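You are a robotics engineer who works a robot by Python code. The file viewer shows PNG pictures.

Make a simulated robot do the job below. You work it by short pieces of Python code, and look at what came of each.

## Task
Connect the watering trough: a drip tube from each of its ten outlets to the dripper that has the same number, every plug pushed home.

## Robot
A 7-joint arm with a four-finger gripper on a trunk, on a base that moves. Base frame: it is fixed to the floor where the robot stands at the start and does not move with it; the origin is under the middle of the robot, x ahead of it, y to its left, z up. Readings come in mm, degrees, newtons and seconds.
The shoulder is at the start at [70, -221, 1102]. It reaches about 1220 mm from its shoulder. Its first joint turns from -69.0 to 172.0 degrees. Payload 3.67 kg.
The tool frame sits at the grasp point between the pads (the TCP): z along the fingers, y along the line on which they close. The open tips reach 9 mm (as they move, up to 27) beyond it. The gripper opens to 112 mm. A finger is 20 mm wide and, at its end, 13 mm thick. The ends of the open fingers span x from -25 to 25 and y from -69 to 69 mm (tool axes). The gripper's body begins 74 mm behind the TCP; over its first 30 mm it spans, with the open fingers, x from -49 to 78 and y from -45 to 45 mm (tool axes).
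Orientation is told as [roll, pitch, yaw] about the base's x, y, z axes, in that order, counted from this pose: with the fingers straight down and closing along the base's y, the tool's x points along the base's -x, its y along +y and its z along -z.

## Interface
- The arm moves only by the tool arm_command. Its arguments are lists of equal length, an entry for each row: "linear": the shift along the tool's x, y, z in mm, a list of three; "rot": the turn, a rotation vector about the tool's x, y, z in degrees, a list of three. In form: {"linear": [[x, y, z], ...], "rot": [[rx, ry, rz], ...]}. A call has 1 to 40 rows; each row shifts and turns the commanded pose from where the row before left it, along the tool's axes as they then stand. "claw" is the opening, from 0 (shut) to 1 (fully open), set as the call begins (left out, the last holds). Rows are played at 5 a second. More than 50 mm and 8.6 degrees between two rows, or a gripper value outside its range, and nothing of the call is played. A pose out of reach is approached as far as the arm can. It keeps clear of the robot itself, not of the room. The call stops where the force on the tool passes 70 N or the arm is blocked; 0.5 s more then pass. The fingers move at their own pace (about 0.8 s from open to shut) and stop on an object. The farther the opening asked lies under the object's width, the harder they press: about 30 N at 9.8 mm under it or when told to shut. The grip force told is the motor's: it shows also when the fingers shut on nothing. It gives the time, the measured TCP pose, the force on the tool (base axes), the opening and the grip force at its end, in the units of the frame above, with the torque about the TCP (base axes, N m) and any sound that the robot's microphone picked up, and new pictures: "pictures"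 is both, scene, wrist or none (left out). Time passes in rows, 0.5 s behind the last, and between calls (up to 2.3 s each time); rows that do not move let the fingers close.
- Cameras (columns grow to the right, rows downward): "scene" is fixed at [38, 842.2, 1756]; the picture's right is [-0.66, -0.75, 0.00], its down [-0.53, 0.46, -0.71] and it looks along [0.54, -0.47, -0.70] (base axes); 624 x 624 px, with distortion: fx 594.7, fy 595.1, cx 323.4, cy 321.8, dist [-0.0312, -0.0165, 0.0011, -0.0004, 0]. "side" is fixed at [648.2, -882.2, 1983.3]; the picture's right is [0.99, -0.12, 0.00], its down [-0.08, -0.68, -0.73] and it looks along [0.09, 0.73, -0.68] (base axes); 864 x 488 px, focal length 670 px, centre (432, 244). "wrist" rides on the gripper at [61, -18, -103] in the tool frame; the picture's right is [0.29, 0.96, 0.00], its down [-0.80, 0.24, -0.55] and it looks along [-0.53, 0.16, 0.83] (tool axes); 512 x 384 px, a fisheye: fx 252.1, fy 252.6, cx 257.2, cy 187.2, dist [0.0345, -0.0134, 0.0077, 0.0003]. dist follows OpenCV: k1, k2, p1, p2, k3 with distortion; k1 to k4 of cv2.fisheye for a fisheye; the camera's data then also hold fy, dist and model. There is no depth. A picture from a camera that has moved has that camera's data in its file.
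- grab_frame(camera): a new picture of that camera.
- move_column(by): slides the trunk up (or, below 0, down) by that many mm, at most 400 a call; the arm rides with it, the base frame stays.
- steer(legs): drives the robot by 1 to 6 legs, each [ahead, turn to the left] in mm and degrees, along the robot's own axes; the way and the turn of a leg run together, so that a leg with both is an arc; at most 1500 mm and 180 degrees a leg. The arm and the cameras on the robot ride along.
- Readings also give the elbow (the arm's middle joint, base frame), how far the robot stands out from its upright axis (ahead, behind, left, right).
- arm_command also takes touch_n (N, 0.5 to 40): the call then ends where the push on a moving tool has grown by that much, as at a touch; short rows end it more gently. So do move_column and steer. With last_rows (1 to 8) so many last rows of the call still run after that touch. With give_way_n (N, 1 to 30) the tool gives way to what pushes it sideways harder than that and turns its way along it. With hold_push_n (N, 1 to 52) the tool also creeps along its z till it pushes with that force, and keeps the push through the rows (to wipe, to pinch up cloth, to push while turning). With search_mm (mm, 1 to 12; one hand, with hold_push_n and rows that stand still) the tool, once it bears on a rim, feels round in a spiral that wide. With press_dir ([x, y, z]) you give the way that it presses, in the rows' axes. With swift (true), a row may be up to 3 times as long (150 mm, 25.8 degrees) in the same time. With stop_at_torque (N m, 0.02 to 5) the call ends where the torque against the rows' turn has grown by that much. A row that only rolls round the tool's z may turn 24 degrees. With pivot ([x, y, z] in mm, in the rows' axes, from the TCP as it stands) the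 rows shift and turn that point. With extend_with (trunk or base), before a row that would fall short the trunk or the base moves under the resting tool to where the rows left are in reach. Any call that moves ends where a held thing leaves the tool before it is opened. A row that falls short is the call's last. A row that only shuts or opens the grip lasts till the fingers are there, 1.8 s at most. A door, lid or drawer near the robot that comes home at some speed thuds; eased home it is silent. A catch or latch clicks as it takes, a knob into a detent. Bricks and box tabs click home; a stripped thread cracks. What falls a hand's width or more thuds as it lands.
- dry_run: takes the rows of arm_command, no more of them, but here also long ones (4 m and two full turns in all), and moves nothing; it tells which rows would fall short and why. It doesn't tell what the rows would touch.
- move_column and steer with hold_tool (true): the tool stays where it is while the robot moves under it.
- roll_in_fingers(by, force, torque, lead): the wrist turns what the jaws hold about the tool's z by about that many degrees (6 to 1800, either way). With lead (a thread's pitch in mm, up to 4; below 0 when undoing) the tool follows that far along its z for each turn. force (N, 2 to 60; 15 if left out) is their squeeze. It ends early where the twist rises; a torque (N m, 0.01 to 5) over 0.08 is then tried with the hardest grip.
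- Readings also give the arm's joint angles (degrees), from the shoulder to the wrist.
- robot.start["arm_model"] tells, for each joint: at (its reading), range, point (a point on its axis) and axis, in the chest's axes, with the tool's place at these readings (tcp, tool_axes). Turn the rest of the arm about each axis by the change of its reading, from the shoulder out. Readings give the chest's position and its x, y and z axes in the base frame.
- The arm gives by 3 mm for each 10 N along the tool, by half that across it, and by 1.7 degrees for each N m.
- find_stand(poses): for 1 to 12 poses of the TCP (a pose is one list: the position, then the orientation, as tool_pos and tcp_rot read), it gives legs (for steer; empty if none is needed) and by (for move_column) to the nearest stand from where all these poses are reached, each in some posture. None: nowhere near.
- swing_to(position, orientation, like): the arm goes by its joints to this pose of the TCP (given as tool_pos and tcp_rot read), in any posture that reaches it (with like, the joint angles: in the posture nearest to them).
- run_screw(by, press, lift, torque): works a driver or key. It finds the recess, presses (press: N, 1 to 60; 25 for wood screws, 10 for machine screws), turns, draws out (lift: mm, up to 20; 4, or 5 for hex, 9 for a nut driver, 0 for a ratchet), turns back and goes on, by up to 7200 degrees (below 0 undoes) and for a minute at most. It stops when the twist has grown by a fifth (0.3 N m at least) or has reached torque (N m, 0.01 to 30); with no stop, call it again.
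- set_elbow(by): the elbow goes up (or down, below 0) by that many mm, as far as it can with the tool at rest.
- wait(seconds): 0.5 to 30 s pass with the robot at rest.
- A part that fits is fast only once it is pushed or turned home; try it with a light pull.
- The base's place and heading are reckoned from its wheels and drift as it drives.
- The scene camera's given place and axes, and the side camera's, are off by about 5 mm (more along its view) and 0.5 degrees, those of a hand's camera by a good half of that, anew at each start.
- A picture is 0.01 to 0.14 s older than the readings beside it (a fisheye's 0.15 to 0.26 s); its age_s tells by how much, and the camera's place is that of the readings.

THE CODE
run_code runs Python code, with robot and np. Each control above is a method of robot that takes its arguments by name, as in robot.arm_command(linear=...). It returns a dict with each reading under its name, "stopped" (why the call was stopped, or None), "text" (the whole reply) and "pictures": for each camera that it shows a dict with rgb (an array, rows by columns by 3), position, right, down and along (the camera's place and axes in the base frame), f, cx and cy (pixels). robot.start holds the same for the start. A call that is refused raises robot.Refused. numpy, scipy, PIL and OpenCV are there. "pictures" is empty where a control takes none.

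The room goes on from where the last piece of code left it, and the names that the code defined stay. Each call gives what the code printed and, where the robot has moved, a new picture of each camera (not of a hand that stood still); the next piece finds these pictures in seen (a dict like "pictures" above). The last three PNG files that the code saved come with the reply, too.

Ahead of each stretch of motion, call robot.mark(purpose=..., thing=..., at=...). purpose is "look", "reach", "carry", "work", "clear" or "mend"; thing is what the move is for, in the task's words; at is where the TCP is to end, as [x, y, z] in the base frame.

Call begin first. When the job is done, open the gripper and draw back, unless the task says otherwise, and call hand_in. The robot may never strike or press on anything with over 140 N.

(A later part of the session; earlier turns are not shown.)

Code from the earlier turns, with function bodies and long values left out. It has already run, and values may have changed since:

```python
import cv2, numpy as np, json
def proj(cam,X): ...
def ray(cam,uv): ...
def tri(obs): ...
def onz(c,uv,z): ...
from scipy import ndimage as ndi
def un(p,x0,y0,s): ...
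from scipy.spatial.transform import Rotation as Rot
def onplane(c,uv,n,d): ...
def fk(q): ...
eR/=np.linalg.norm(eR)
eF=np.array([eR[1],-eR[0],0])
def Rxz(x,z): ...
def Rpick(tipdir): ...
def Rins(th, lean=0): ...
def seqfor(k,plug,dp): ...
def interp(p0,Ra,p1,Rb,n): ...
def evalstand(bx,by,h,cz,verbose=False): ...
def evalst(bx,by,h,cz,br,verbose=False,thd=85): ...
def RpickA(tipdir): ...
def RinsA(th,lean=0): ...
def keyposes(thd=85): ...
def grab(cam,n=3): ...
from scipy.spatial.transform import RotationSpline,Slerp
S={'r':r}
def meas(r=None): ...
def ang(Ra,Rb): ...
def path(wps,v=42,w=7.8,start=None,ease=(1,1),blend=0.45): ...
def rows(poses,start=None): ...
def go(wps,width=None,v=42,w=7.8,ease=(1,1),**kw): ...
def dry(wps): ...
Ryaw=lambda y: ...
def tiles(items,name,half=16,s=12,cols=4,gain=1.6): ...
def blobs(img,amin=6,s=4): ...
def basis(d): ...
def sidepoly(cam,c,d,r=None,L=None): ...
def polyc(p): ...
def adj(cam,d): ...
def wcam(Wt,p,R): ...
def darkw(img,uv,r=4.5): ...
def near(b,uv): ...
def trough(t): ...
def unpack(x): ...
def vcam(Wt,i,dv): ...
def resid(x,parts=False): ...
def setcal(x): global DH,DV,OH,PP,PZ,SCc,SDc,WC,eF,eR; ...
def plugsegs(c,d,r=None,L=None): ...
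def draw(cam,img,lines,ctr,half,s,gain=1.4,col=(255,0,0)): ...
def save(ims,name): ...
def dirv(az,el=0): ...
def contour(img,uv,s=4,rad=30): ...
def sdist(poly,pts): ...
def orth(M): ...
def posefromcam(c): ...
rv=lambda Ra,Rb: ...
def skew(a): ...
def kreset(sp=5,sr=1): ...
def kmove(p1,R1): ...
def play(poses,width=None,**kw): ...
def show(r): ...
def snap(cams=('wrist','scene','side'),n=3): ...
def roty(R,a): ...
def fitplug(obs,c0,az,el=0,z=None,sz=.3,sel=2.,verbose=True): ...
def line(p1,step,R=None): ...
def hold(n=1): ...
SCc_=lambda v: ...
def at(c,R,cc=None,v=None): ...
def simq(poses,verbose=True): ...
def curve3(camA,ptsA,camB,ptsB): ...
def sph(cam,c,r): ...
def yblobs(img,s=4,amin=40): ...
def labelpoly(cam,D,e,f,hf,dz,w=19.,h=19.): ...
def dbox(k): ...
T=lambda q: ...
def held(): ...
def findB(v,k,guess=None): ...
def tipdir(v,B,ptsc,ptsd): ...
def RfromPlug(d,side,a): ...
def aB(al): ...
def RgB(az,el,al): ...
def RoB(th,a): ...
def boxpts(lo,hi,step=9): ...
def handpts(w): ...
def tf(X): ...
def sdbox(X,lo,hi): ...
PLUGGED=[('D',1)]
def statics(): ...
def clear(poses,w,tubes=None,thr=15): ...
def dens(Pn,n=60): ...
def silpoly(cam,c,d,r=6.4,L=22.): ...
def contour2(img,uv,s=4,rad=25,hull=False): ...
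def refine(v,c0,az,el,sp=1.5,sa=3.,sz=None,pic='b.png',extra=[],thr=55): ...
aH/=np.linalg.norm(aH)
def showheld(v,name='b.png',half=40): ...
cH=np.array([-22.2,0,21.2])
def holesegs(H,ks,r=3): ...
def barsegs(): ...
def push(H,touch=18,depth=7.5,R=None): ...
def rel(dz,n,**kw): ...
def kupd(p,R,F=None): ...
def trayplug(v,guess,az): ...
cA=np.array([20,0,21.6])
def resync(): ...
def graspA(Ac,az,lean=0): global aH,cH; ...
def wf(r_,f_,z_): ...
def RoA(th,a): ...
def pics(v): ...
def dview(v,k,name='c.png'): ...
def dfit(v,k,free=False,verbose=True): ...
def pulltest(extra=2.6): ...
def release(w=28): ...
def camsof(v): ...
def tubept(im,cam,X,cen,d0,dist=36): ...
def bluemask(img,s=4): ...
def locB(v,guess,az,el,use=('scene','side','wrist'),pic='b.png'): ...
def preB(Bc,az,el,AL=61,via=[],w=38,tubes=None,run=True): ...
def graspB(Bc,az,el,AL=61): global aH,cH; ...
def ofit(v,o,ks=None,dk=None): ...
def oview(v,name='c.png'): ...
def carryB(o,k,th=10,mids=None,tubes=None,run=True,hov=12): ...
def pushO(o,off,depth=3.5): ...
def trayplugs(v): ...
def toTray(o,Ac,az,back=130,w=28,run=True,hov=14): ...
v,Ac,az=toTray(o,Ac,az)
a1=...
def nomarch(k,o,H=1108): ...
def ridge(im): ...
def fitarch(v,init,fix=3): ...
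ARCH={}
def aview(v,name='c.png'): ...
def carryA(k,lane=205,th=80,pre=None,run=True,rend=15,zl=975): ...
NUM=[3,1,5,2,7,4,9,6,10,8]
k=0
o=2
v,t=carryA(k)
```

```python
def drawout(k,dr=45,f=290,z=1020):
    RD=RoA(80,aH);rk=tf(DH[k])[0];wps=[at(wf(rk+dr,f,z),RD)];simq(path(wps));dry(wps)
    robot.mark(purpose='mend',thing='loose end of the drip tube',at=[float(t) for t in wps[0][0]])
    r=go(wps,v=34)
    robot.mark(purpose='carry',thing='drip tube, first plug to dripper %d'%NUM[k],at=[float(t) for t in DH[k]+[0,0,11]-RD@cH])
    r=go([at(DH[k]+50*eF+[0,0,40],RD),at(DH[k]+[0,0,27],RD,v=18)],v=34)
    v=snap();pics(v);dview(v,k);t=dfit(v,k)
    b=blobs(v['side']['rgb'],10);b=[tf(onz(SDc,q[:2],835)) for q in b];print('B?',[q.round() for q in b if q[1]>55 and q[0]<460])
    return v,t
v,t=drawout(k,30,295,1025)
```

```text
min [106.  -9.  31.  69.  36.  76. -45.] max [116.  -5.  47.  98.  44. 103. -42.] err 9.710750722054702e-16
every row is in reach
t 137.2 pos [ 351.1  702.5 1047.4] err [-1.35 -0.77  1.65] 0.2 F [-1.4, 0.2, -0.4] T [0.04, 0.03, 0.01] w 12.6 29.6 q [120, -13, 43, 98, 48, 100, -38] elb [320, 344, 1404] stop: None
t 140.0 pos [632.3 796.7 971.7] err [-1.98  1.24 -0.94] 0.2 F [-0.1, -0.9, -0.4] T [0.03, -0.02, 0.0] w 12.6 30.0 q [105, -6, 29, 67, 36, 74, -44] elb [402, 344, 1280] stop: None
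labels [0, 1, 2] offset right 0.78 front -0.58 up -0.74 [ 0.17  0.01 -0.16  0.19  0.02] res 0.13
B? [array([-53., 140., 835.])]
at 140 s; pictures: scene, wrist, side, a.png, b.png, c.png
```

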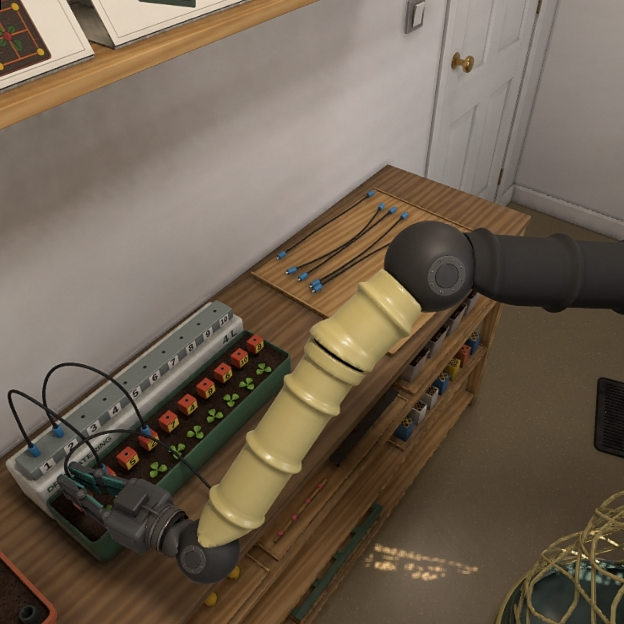

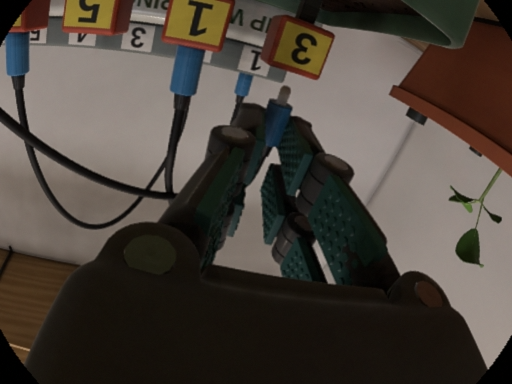

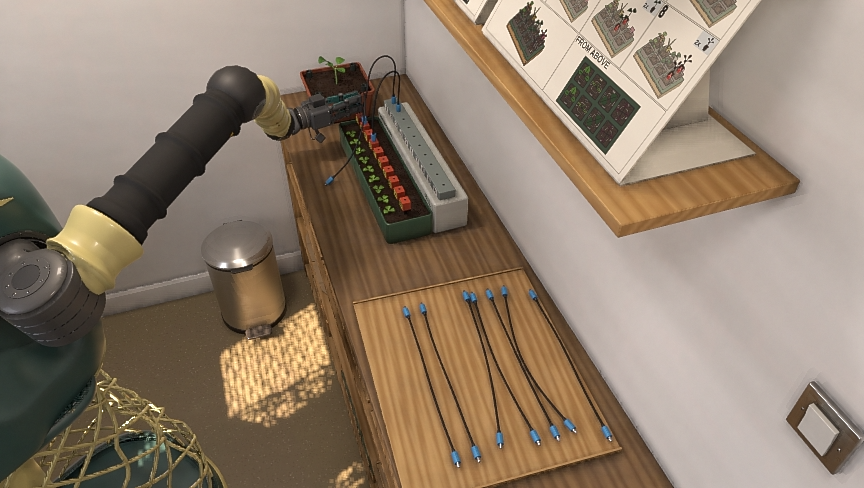

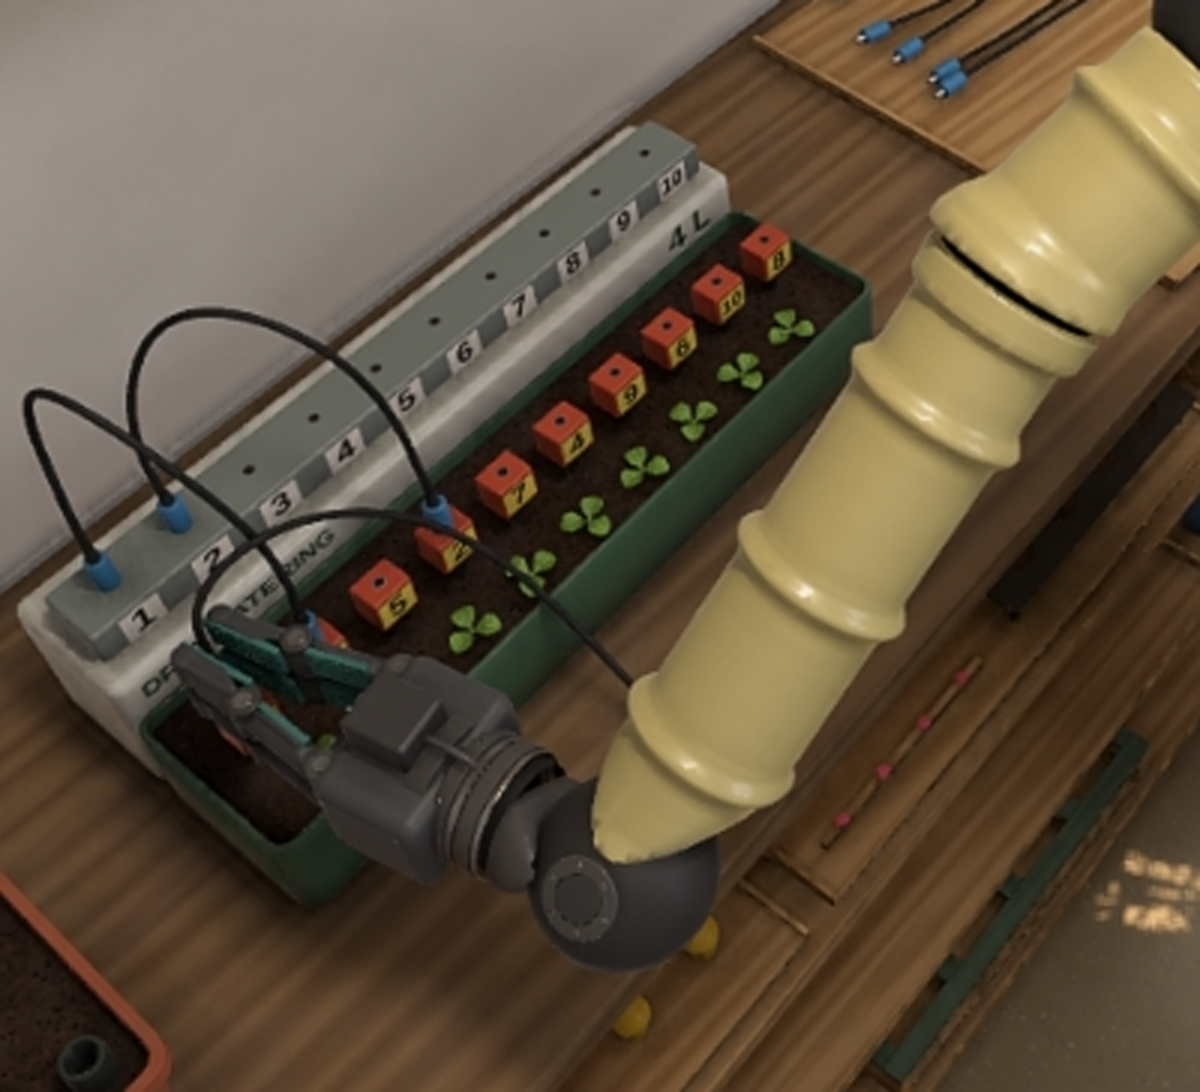

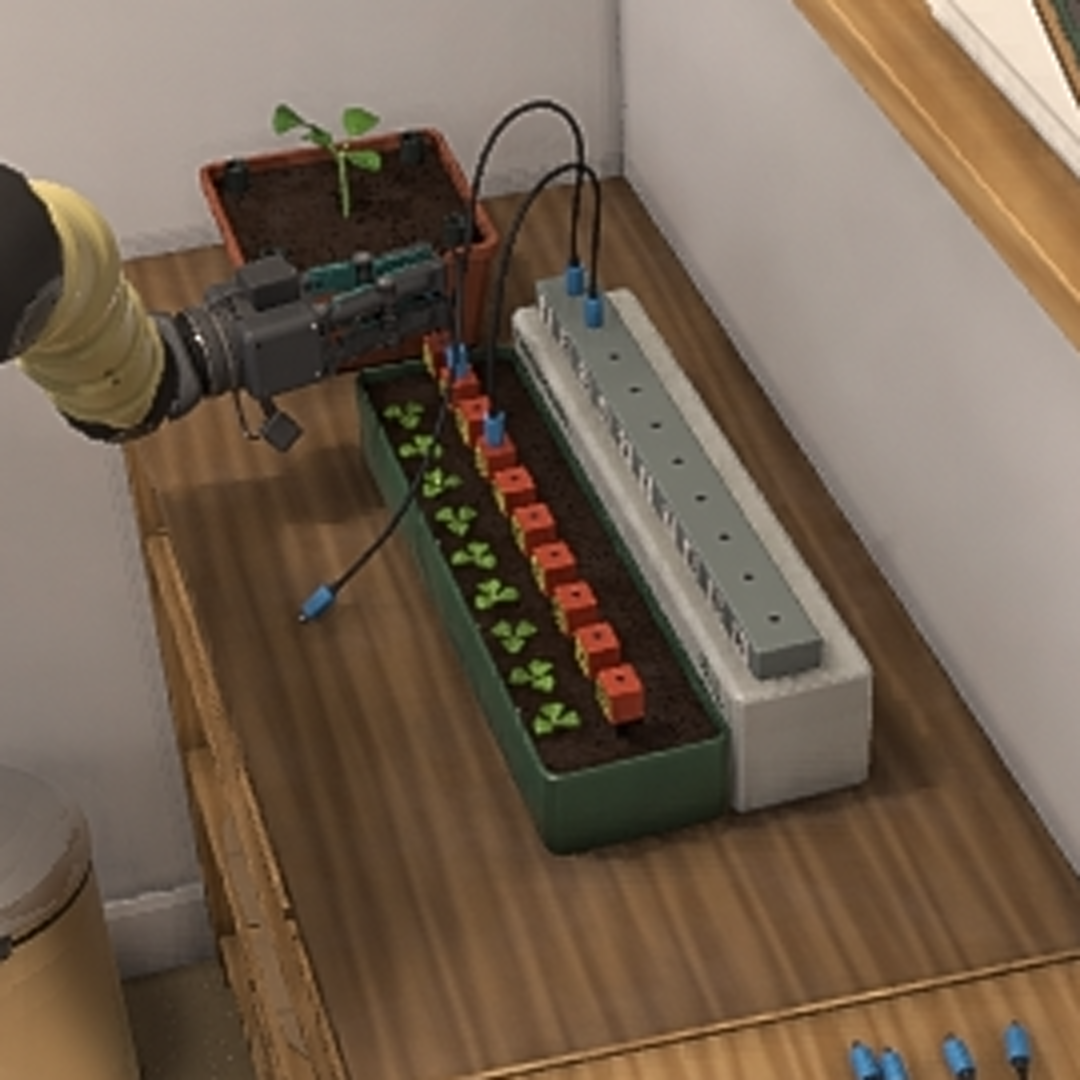

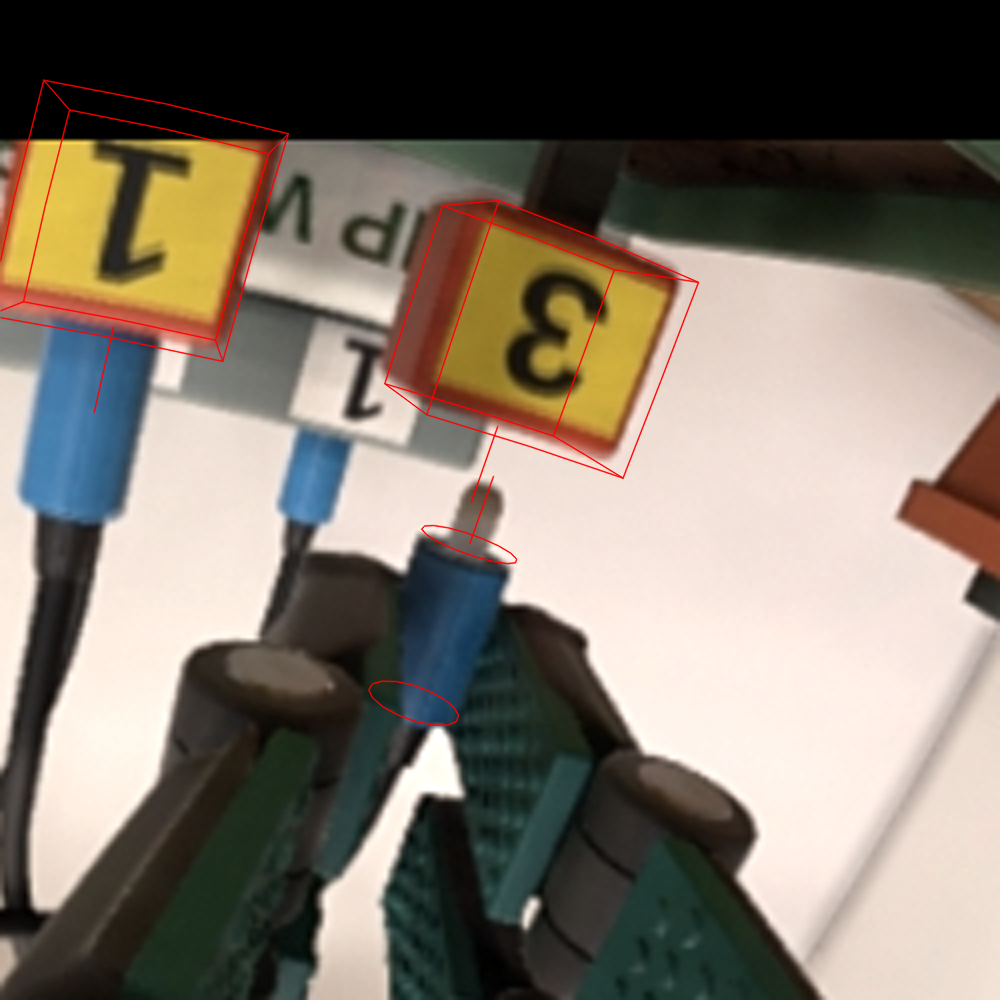

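```python
def pushD(k,t):
    robot.mark(purpose='work',thing='plug into dripper %d'%NUM[k],at=[float(q) for q in DH[k]+[0,0,11]-S['R']@cH])
    r=push(DH[k]+t-0.4*eR,touch=18,depth=3.5);return 'snap' in r['text']
def leaveD(k,Bg,az=-150,dr=70,fm=165,s=.5):
    PLUGGED.append(('D',k));rk=tf(DH[k])[0]
    robot.mark(purpose='clear',thing='plug in dripper %d'%NUM[k],at=[float(q) for q in S['p']-45*S['R'][:,2]])
    release()
    robot.mark(purpose='reach',thing='loose plug of tube %d'%NUM[k],at=[float(q) for q in Bg+[0,0,28]])
    Rg=RgB(-130,-42,60);Rm=Slerp([0,1],Rot.from_matrix([S['R'],Rg]))
    wps=[(S['p']-50*S['R'][:,2]+[0,0,4],S['R'],28),(wf(rk+dr,fm,1000),Rm(s).as_matrix())]
    clear(path(wps),30,ARCH);simq(path(wps))
    r=go(wps);v=snap();pics(v)
    return v,locB(v,Bg,az,-43,pic='c.png')
if pushD(k,t):
    r=pulltest()
    v,(Bc,az,el)=leaveD(k,wf(-53,140,835),-165)
```

```text
t 143.1 pos [635.1 794.4 954.9] err [ 0.18 -0.78  6.52] 0.86 F [-0.4, 2.5, 12.3] T [0.12, -0.21, 0.05] w 12.6 29.5 q [104, -6, 29, 66, 35, 74, -44] elb [404, 343, 1262] stop: None
    heard: snap
plug centre: right 0.7 front -0.3 up 10.3 F right -2.5 front -0.1 up 12.3
t 143.8 pos [635.6 794.6 955.3] err [ 0.67 -0.57 -2.2 ] 0.18 F [-1.7, 3.5, -5.9] T [0.06, 0.14, 0.02] w 12.6 29.9 q [104, -6, 29, 66, 35, 74, -44] elb [408, 342, 1267] stop: None
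pull 5.9 N, rose 0.4
t 145.2 pos [634.3 793.7 956. ] err [-0.65 -1.44 -1.51] 0.36 F [0.1, 1.0, -0.6] T [0.0, 0.0, -0.02] w 27.5 0.0 q [104, -6, 29, 66, 35, 74, -44] elb [409, 342, 1268] stop: None
    mean force: [0.04, 0.41, 0.68]
clear(14 rows): {('fing', 'd0'): (6.1, 0), ('fing', 'd1'): (6.4, 0), ('fing', 'plugD1'): (8.8, 0), ('fing', 'plugD0'): (6.4, 1), ('fing', 0): (13.4, 0)}
min [103.  -6.  30.  68.  34.  75. -44.] max [105.   1.  60.  74.  72. 102.   2.] err 1.1368683772161603e-15
t 148.5 pos [ 508.4  701.7 1001.9] err [0.51 1.64 1.9 ] 0.5 F [0.0, -0.7, 0.4] T [0.03, 0.0, 0.03] w 27.5 0.0 q [106, 1, 59, 71, 72, 101, 2] elb [441, 307, 1295] stop: None
seen by ['side', 'wrist'] [ 551.62  619.61  834.4  -170.03  -40.41   -0.21   -0.46   -0.14   -0.15] trough coords [-48.96 139.42 834.4 ] tip z 821.4392893158671
at 148 s; pictures: scene, wrist, side, a.png, b.png, c.png
```

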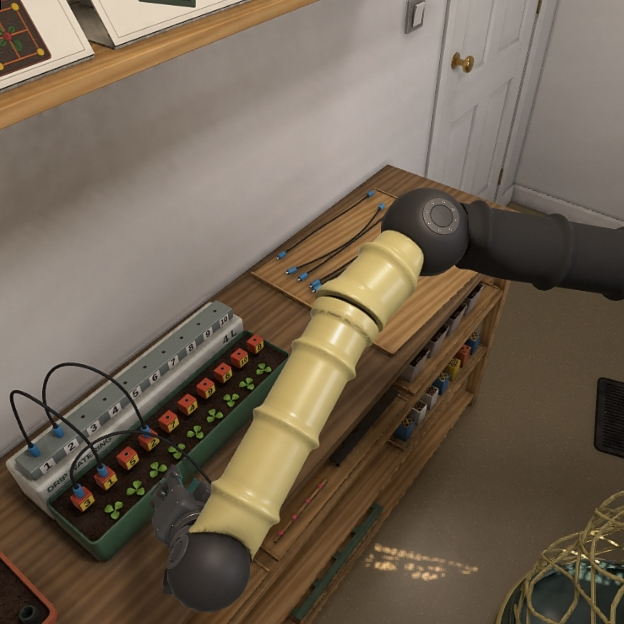

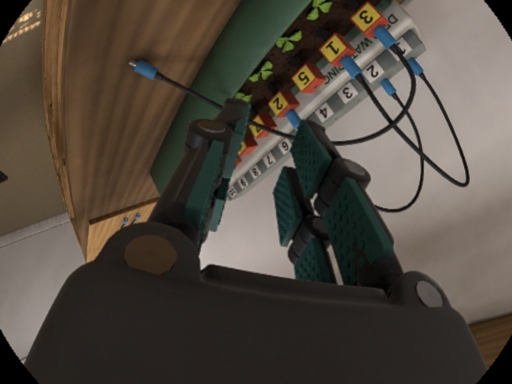

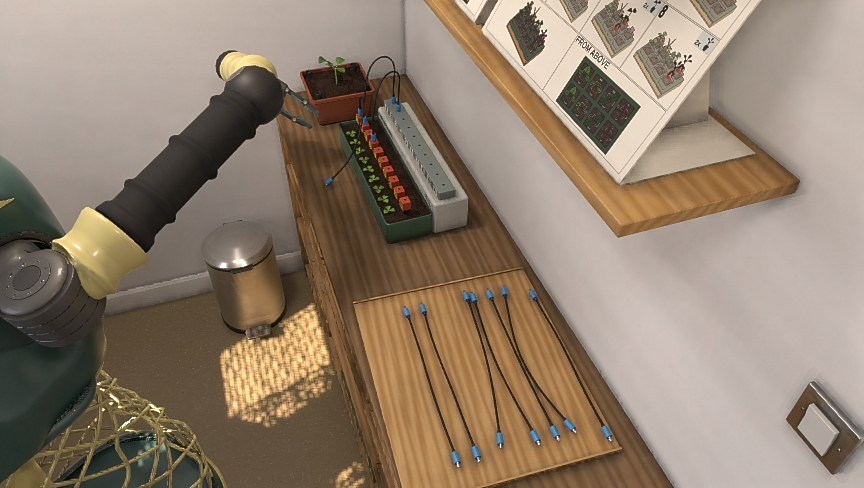

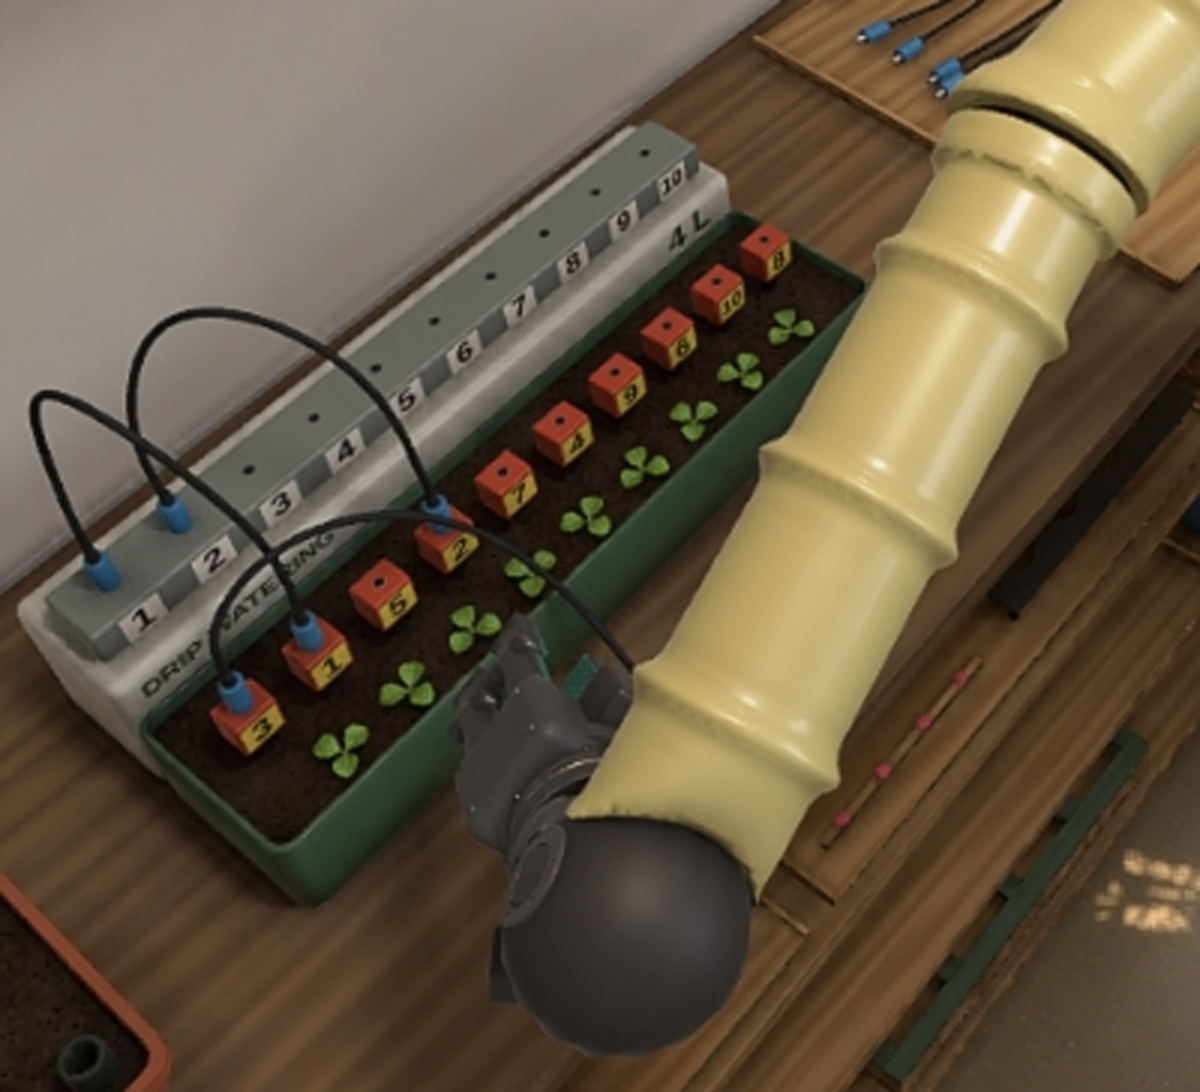

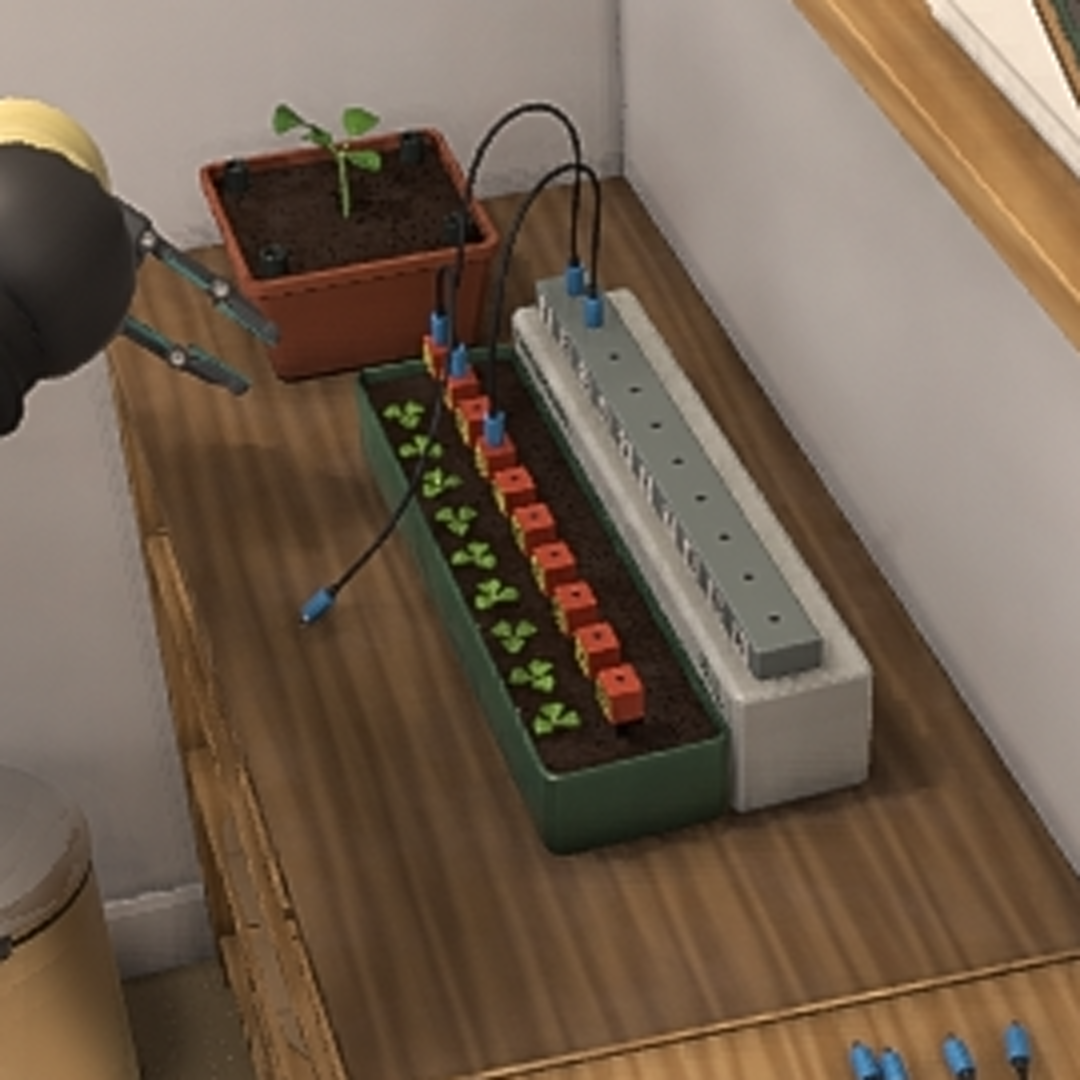

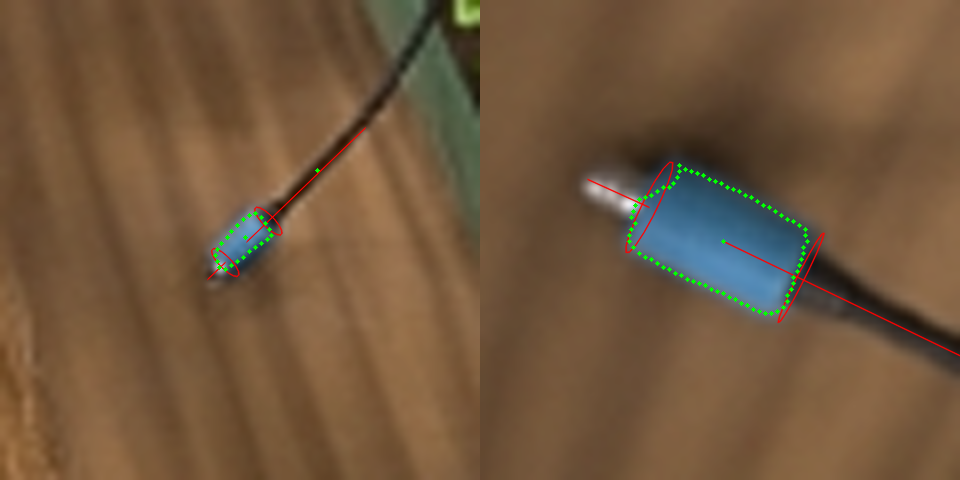

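```python
v,out=preB(Bc,az,el,tubes=ARCH)
if np.linalg.norm(out[0]-Bc)<4: graspB(*out)
```

```text
clear(19 rows): {('fing', 'table'): (8.4, 19)}
min [102.   1.  58.  69.  74.  68.   4.] max [106.  22.  62.  84.  97. 100.  96.] err 1.1368683772161603e-15
t 152.7 pos [564.4 623.3 875. ] err [-0.14  1.42  1.94] 0.33 F [0.2, -0.3, 0.6] T [0.0, 0.02, 0.0] w 37.9 0.1 q [96, 25, 72, 81, 86, 76, 95] elb [589, 151, 1211] stop: None
refined [ 553.16  620.2   834.34 -168.4   -41.33   -0.15] shift [ 1.54  0.59 -0.06] res 0.21
in tool [-19.24   0.7   36.3 ] [-0.87  0.02  0.5 ]
t 153.4 pos [566.4 621.5 861.6] err [-1.71 -1.77  1.1 ] 0.07 F [0.9, -0.5, -0.8] T [0.03, -0.01, -0.01] w 24.6 0.1 q [95, 25, 71, 81, 85, 74, 94] elb [582, 151, 1207] stop: None
refined [ 553.48  619.96  834.23 -169.32  -41.77   -0.49] shift [ 0.32 -0.24 -0.11] res 0.22
in tool [-20.02   0.11  22.54] [-0.87 -0.01  0.49]
t 154.0 pos [568.  621.9 861.7] err [ 0.11 -1.14  1.17] 0.06 F [0.4, -0.7, -0.2] T [0.0, -0.01, 0.04] w 12.9 29.8 q [95, 25, 71, 81, 85, 74, 94] elb [582, 151, 1207] stop: None
    mean force: [-0.26, 0.13, 0.12]
at 154 s; pictures: scene, wrist, side, b.png, c.png
```

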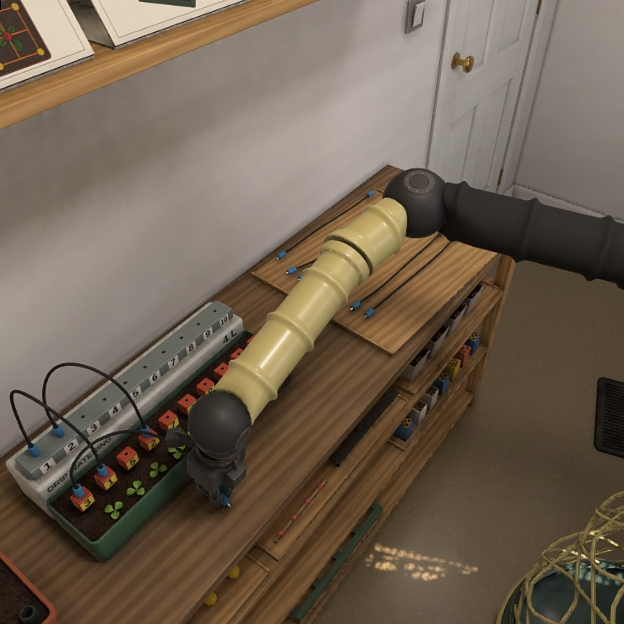

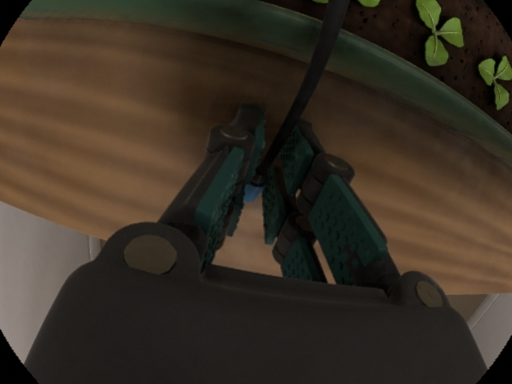

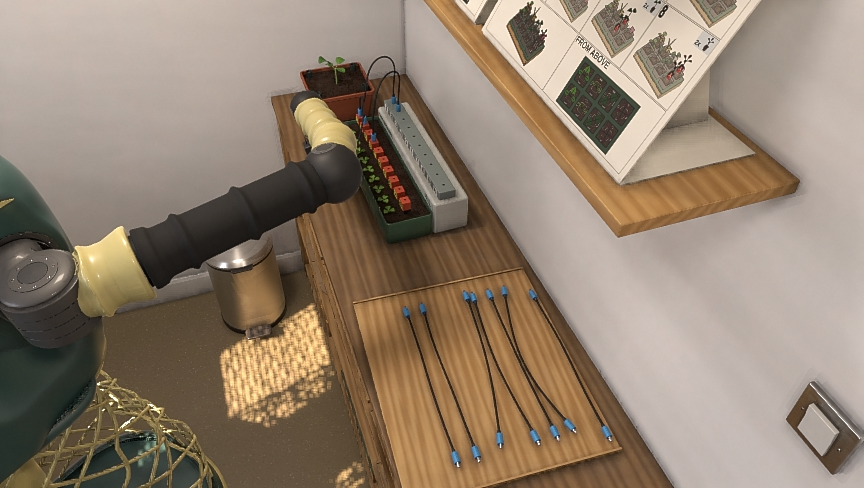

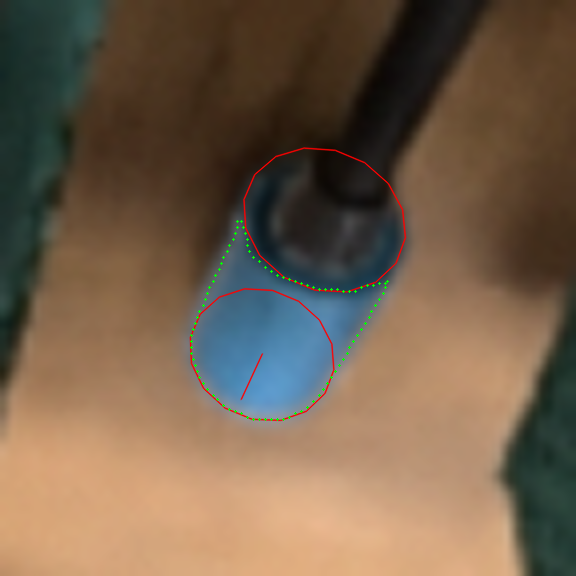

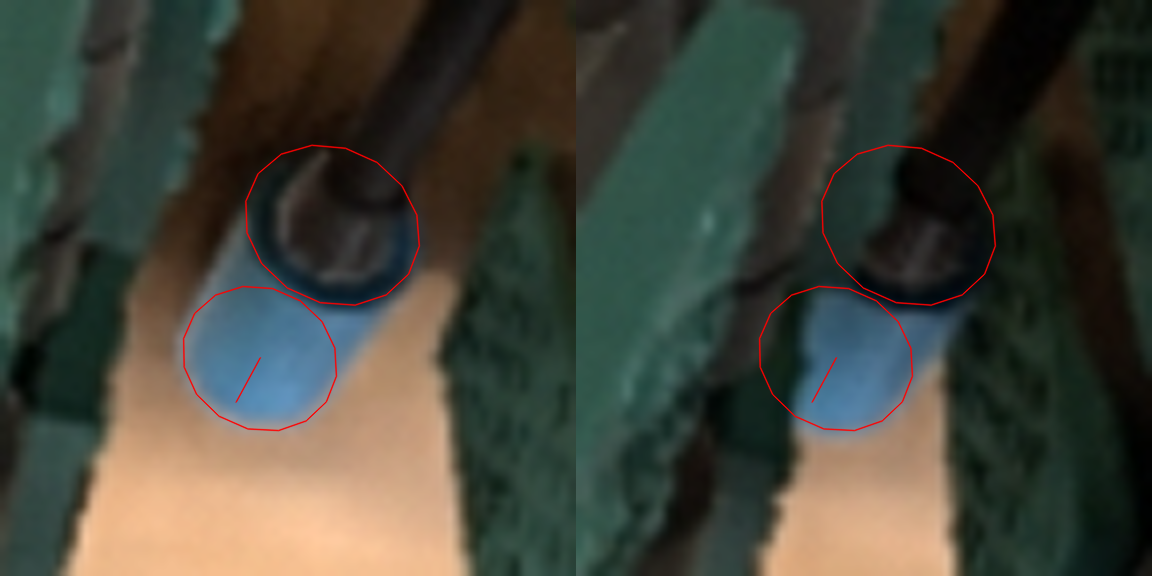

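```python
cH=cH+0.4*np.array([-0.82,0,-0.55])
def overB(o,k,th=8,run=False,hov=12,top=1140,dx=0):
    RO=RoB(th,aH);rk=tf(DH[k])[0];ro=tf(OH[o])[0]
    Rv=RfromPlug(dirv(np.degrees(np.arctan2(eR[1],eR[0]))-25,-45),Rpick(dirv(np.degrees(np.arctan2(eR[1],eR[0]))-25))[:,1],aH)
    Rm=Slerp([0,1],Rot.from_matrix([S['R'],Rv]));Rn=Slerp([0,1],Rot.from_matrix([Rv,RO]))
    wps=[at(held()+[0,0,70]+4*eF,S['R'],v=28),at(wf(ro+10+dx,75,top-30),Rm(.85).as_matrix()),at(wf(ro+25+dx,-25,top+5),Rn(.15).as_matrix(),v=26),at(wf(ro+50+dx,-112,top-25),Rn(.5).as_matrix(),v=26),at(wf(ro+48+dx,-108,1015),RO,v=26),at(OH[o]+[0,0,29]+hov*eR,RO,v=18)]
    ps=path(wps,v=34);clear(path(wps+[at(OH[o]+[0,0,11],RO)],v=34),13,ARCH,thr=22);simq(ps)
    print('max span',max(np.linalg.norm(p+R@(cH-11*aH)-DH[k]-[0,0,22]) for p,R in ps))
    if not run:dry(wps);return
    robot.mark(purpose='carry',thing='second plug of the tube to outlet %d'%(o+1),at=[float(t) for t in OH[o]+[0,0,11]-RO@cH])
    r=play(ps);v=snap();pics(v);oview(v);return v,RO
overB(o,k)
```

```text
clear(27 rows): {('fing', 'table'): (8.4, 0), ('fing', 'bar'): (4.7, 27), ('fing', 'plugO1'): (20.5, 27), ('fing', 1): (18.2, 27)}
min [ 81.  22.  71.  53.  85.  36. -38.] max [107.  37. 100.  82. 114.  78.  94.] err 1.1842378929335002e-15
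max span 242.28453323081692
every row is in reach
at 154 s; pictures: scene, wrist, side
```

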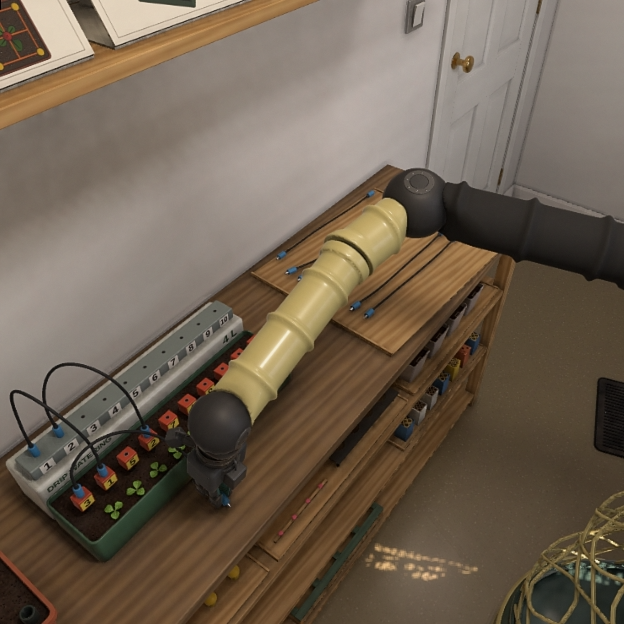

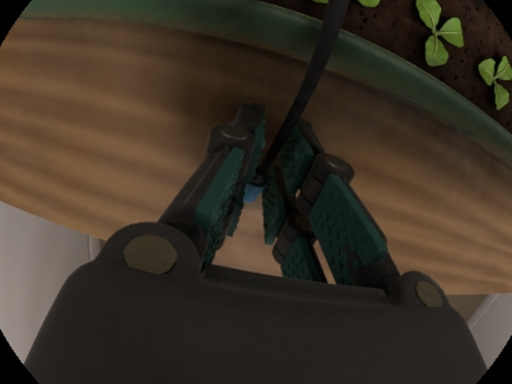

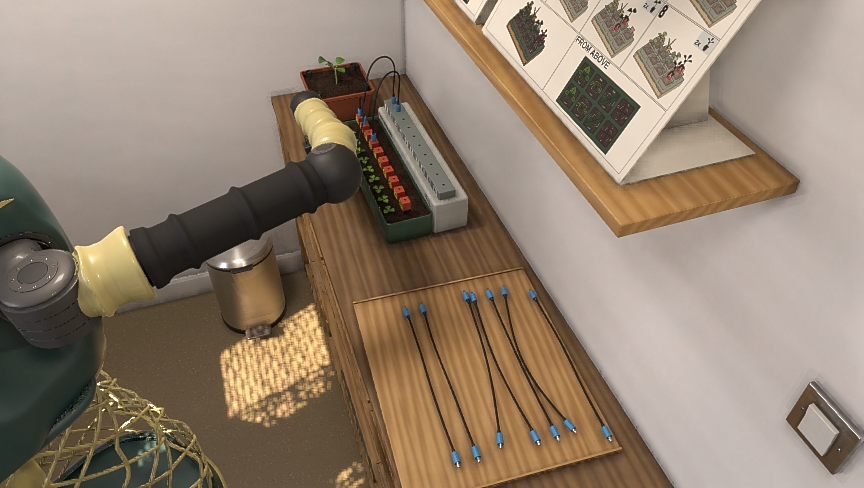

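```python
n=np.cross(ray(SCc,(0,128)),ray(SCc,(312,0)));Xs=onplane(SDc,(618,237),n,n@SCc['position']);print('shelf front bottom edge',Xs,tf(Xs))
if Xs[2]>1450:
    v,RO=overB(o,k,run=True);off=ofit(v,o)
```

```text
shelf front bottom edge [ 910.75 -387.55 1488.3 ] [1011.6     3.24 1488.3 ]
clear(27 rows): {('fing', 'table'): (8.4, 0), ('fing', 'bar'): (4.7, 27), ('fing', 'plugO1'): (20.5, 27), ('fing', 1): (18.2, 27)}
min [ 81.  22.  71.  53.  85.  36. -38.] max [107.  37. 100.  82. 114.  78.  94.] err 1.1842378929335002e-15
max span 242.28453323081692
t 159.7 pos [ 778.9  712.4 1002.2] err [ 1.79 -2.04 -0.25] 0.41 F [-0.4, -0.4, 0.2] T [0.01, 0.01, 0.0] w 12.9 29.6 q [79, 34, 105, 60, 109, 38, -37] elb [611, 76, 1097] stop: None
O 3 pix [240.91 249.33] offset right -0.89 front -0.42
at 160 s; pictures: scene, wrist, side, a.png, b.png, c.png
```

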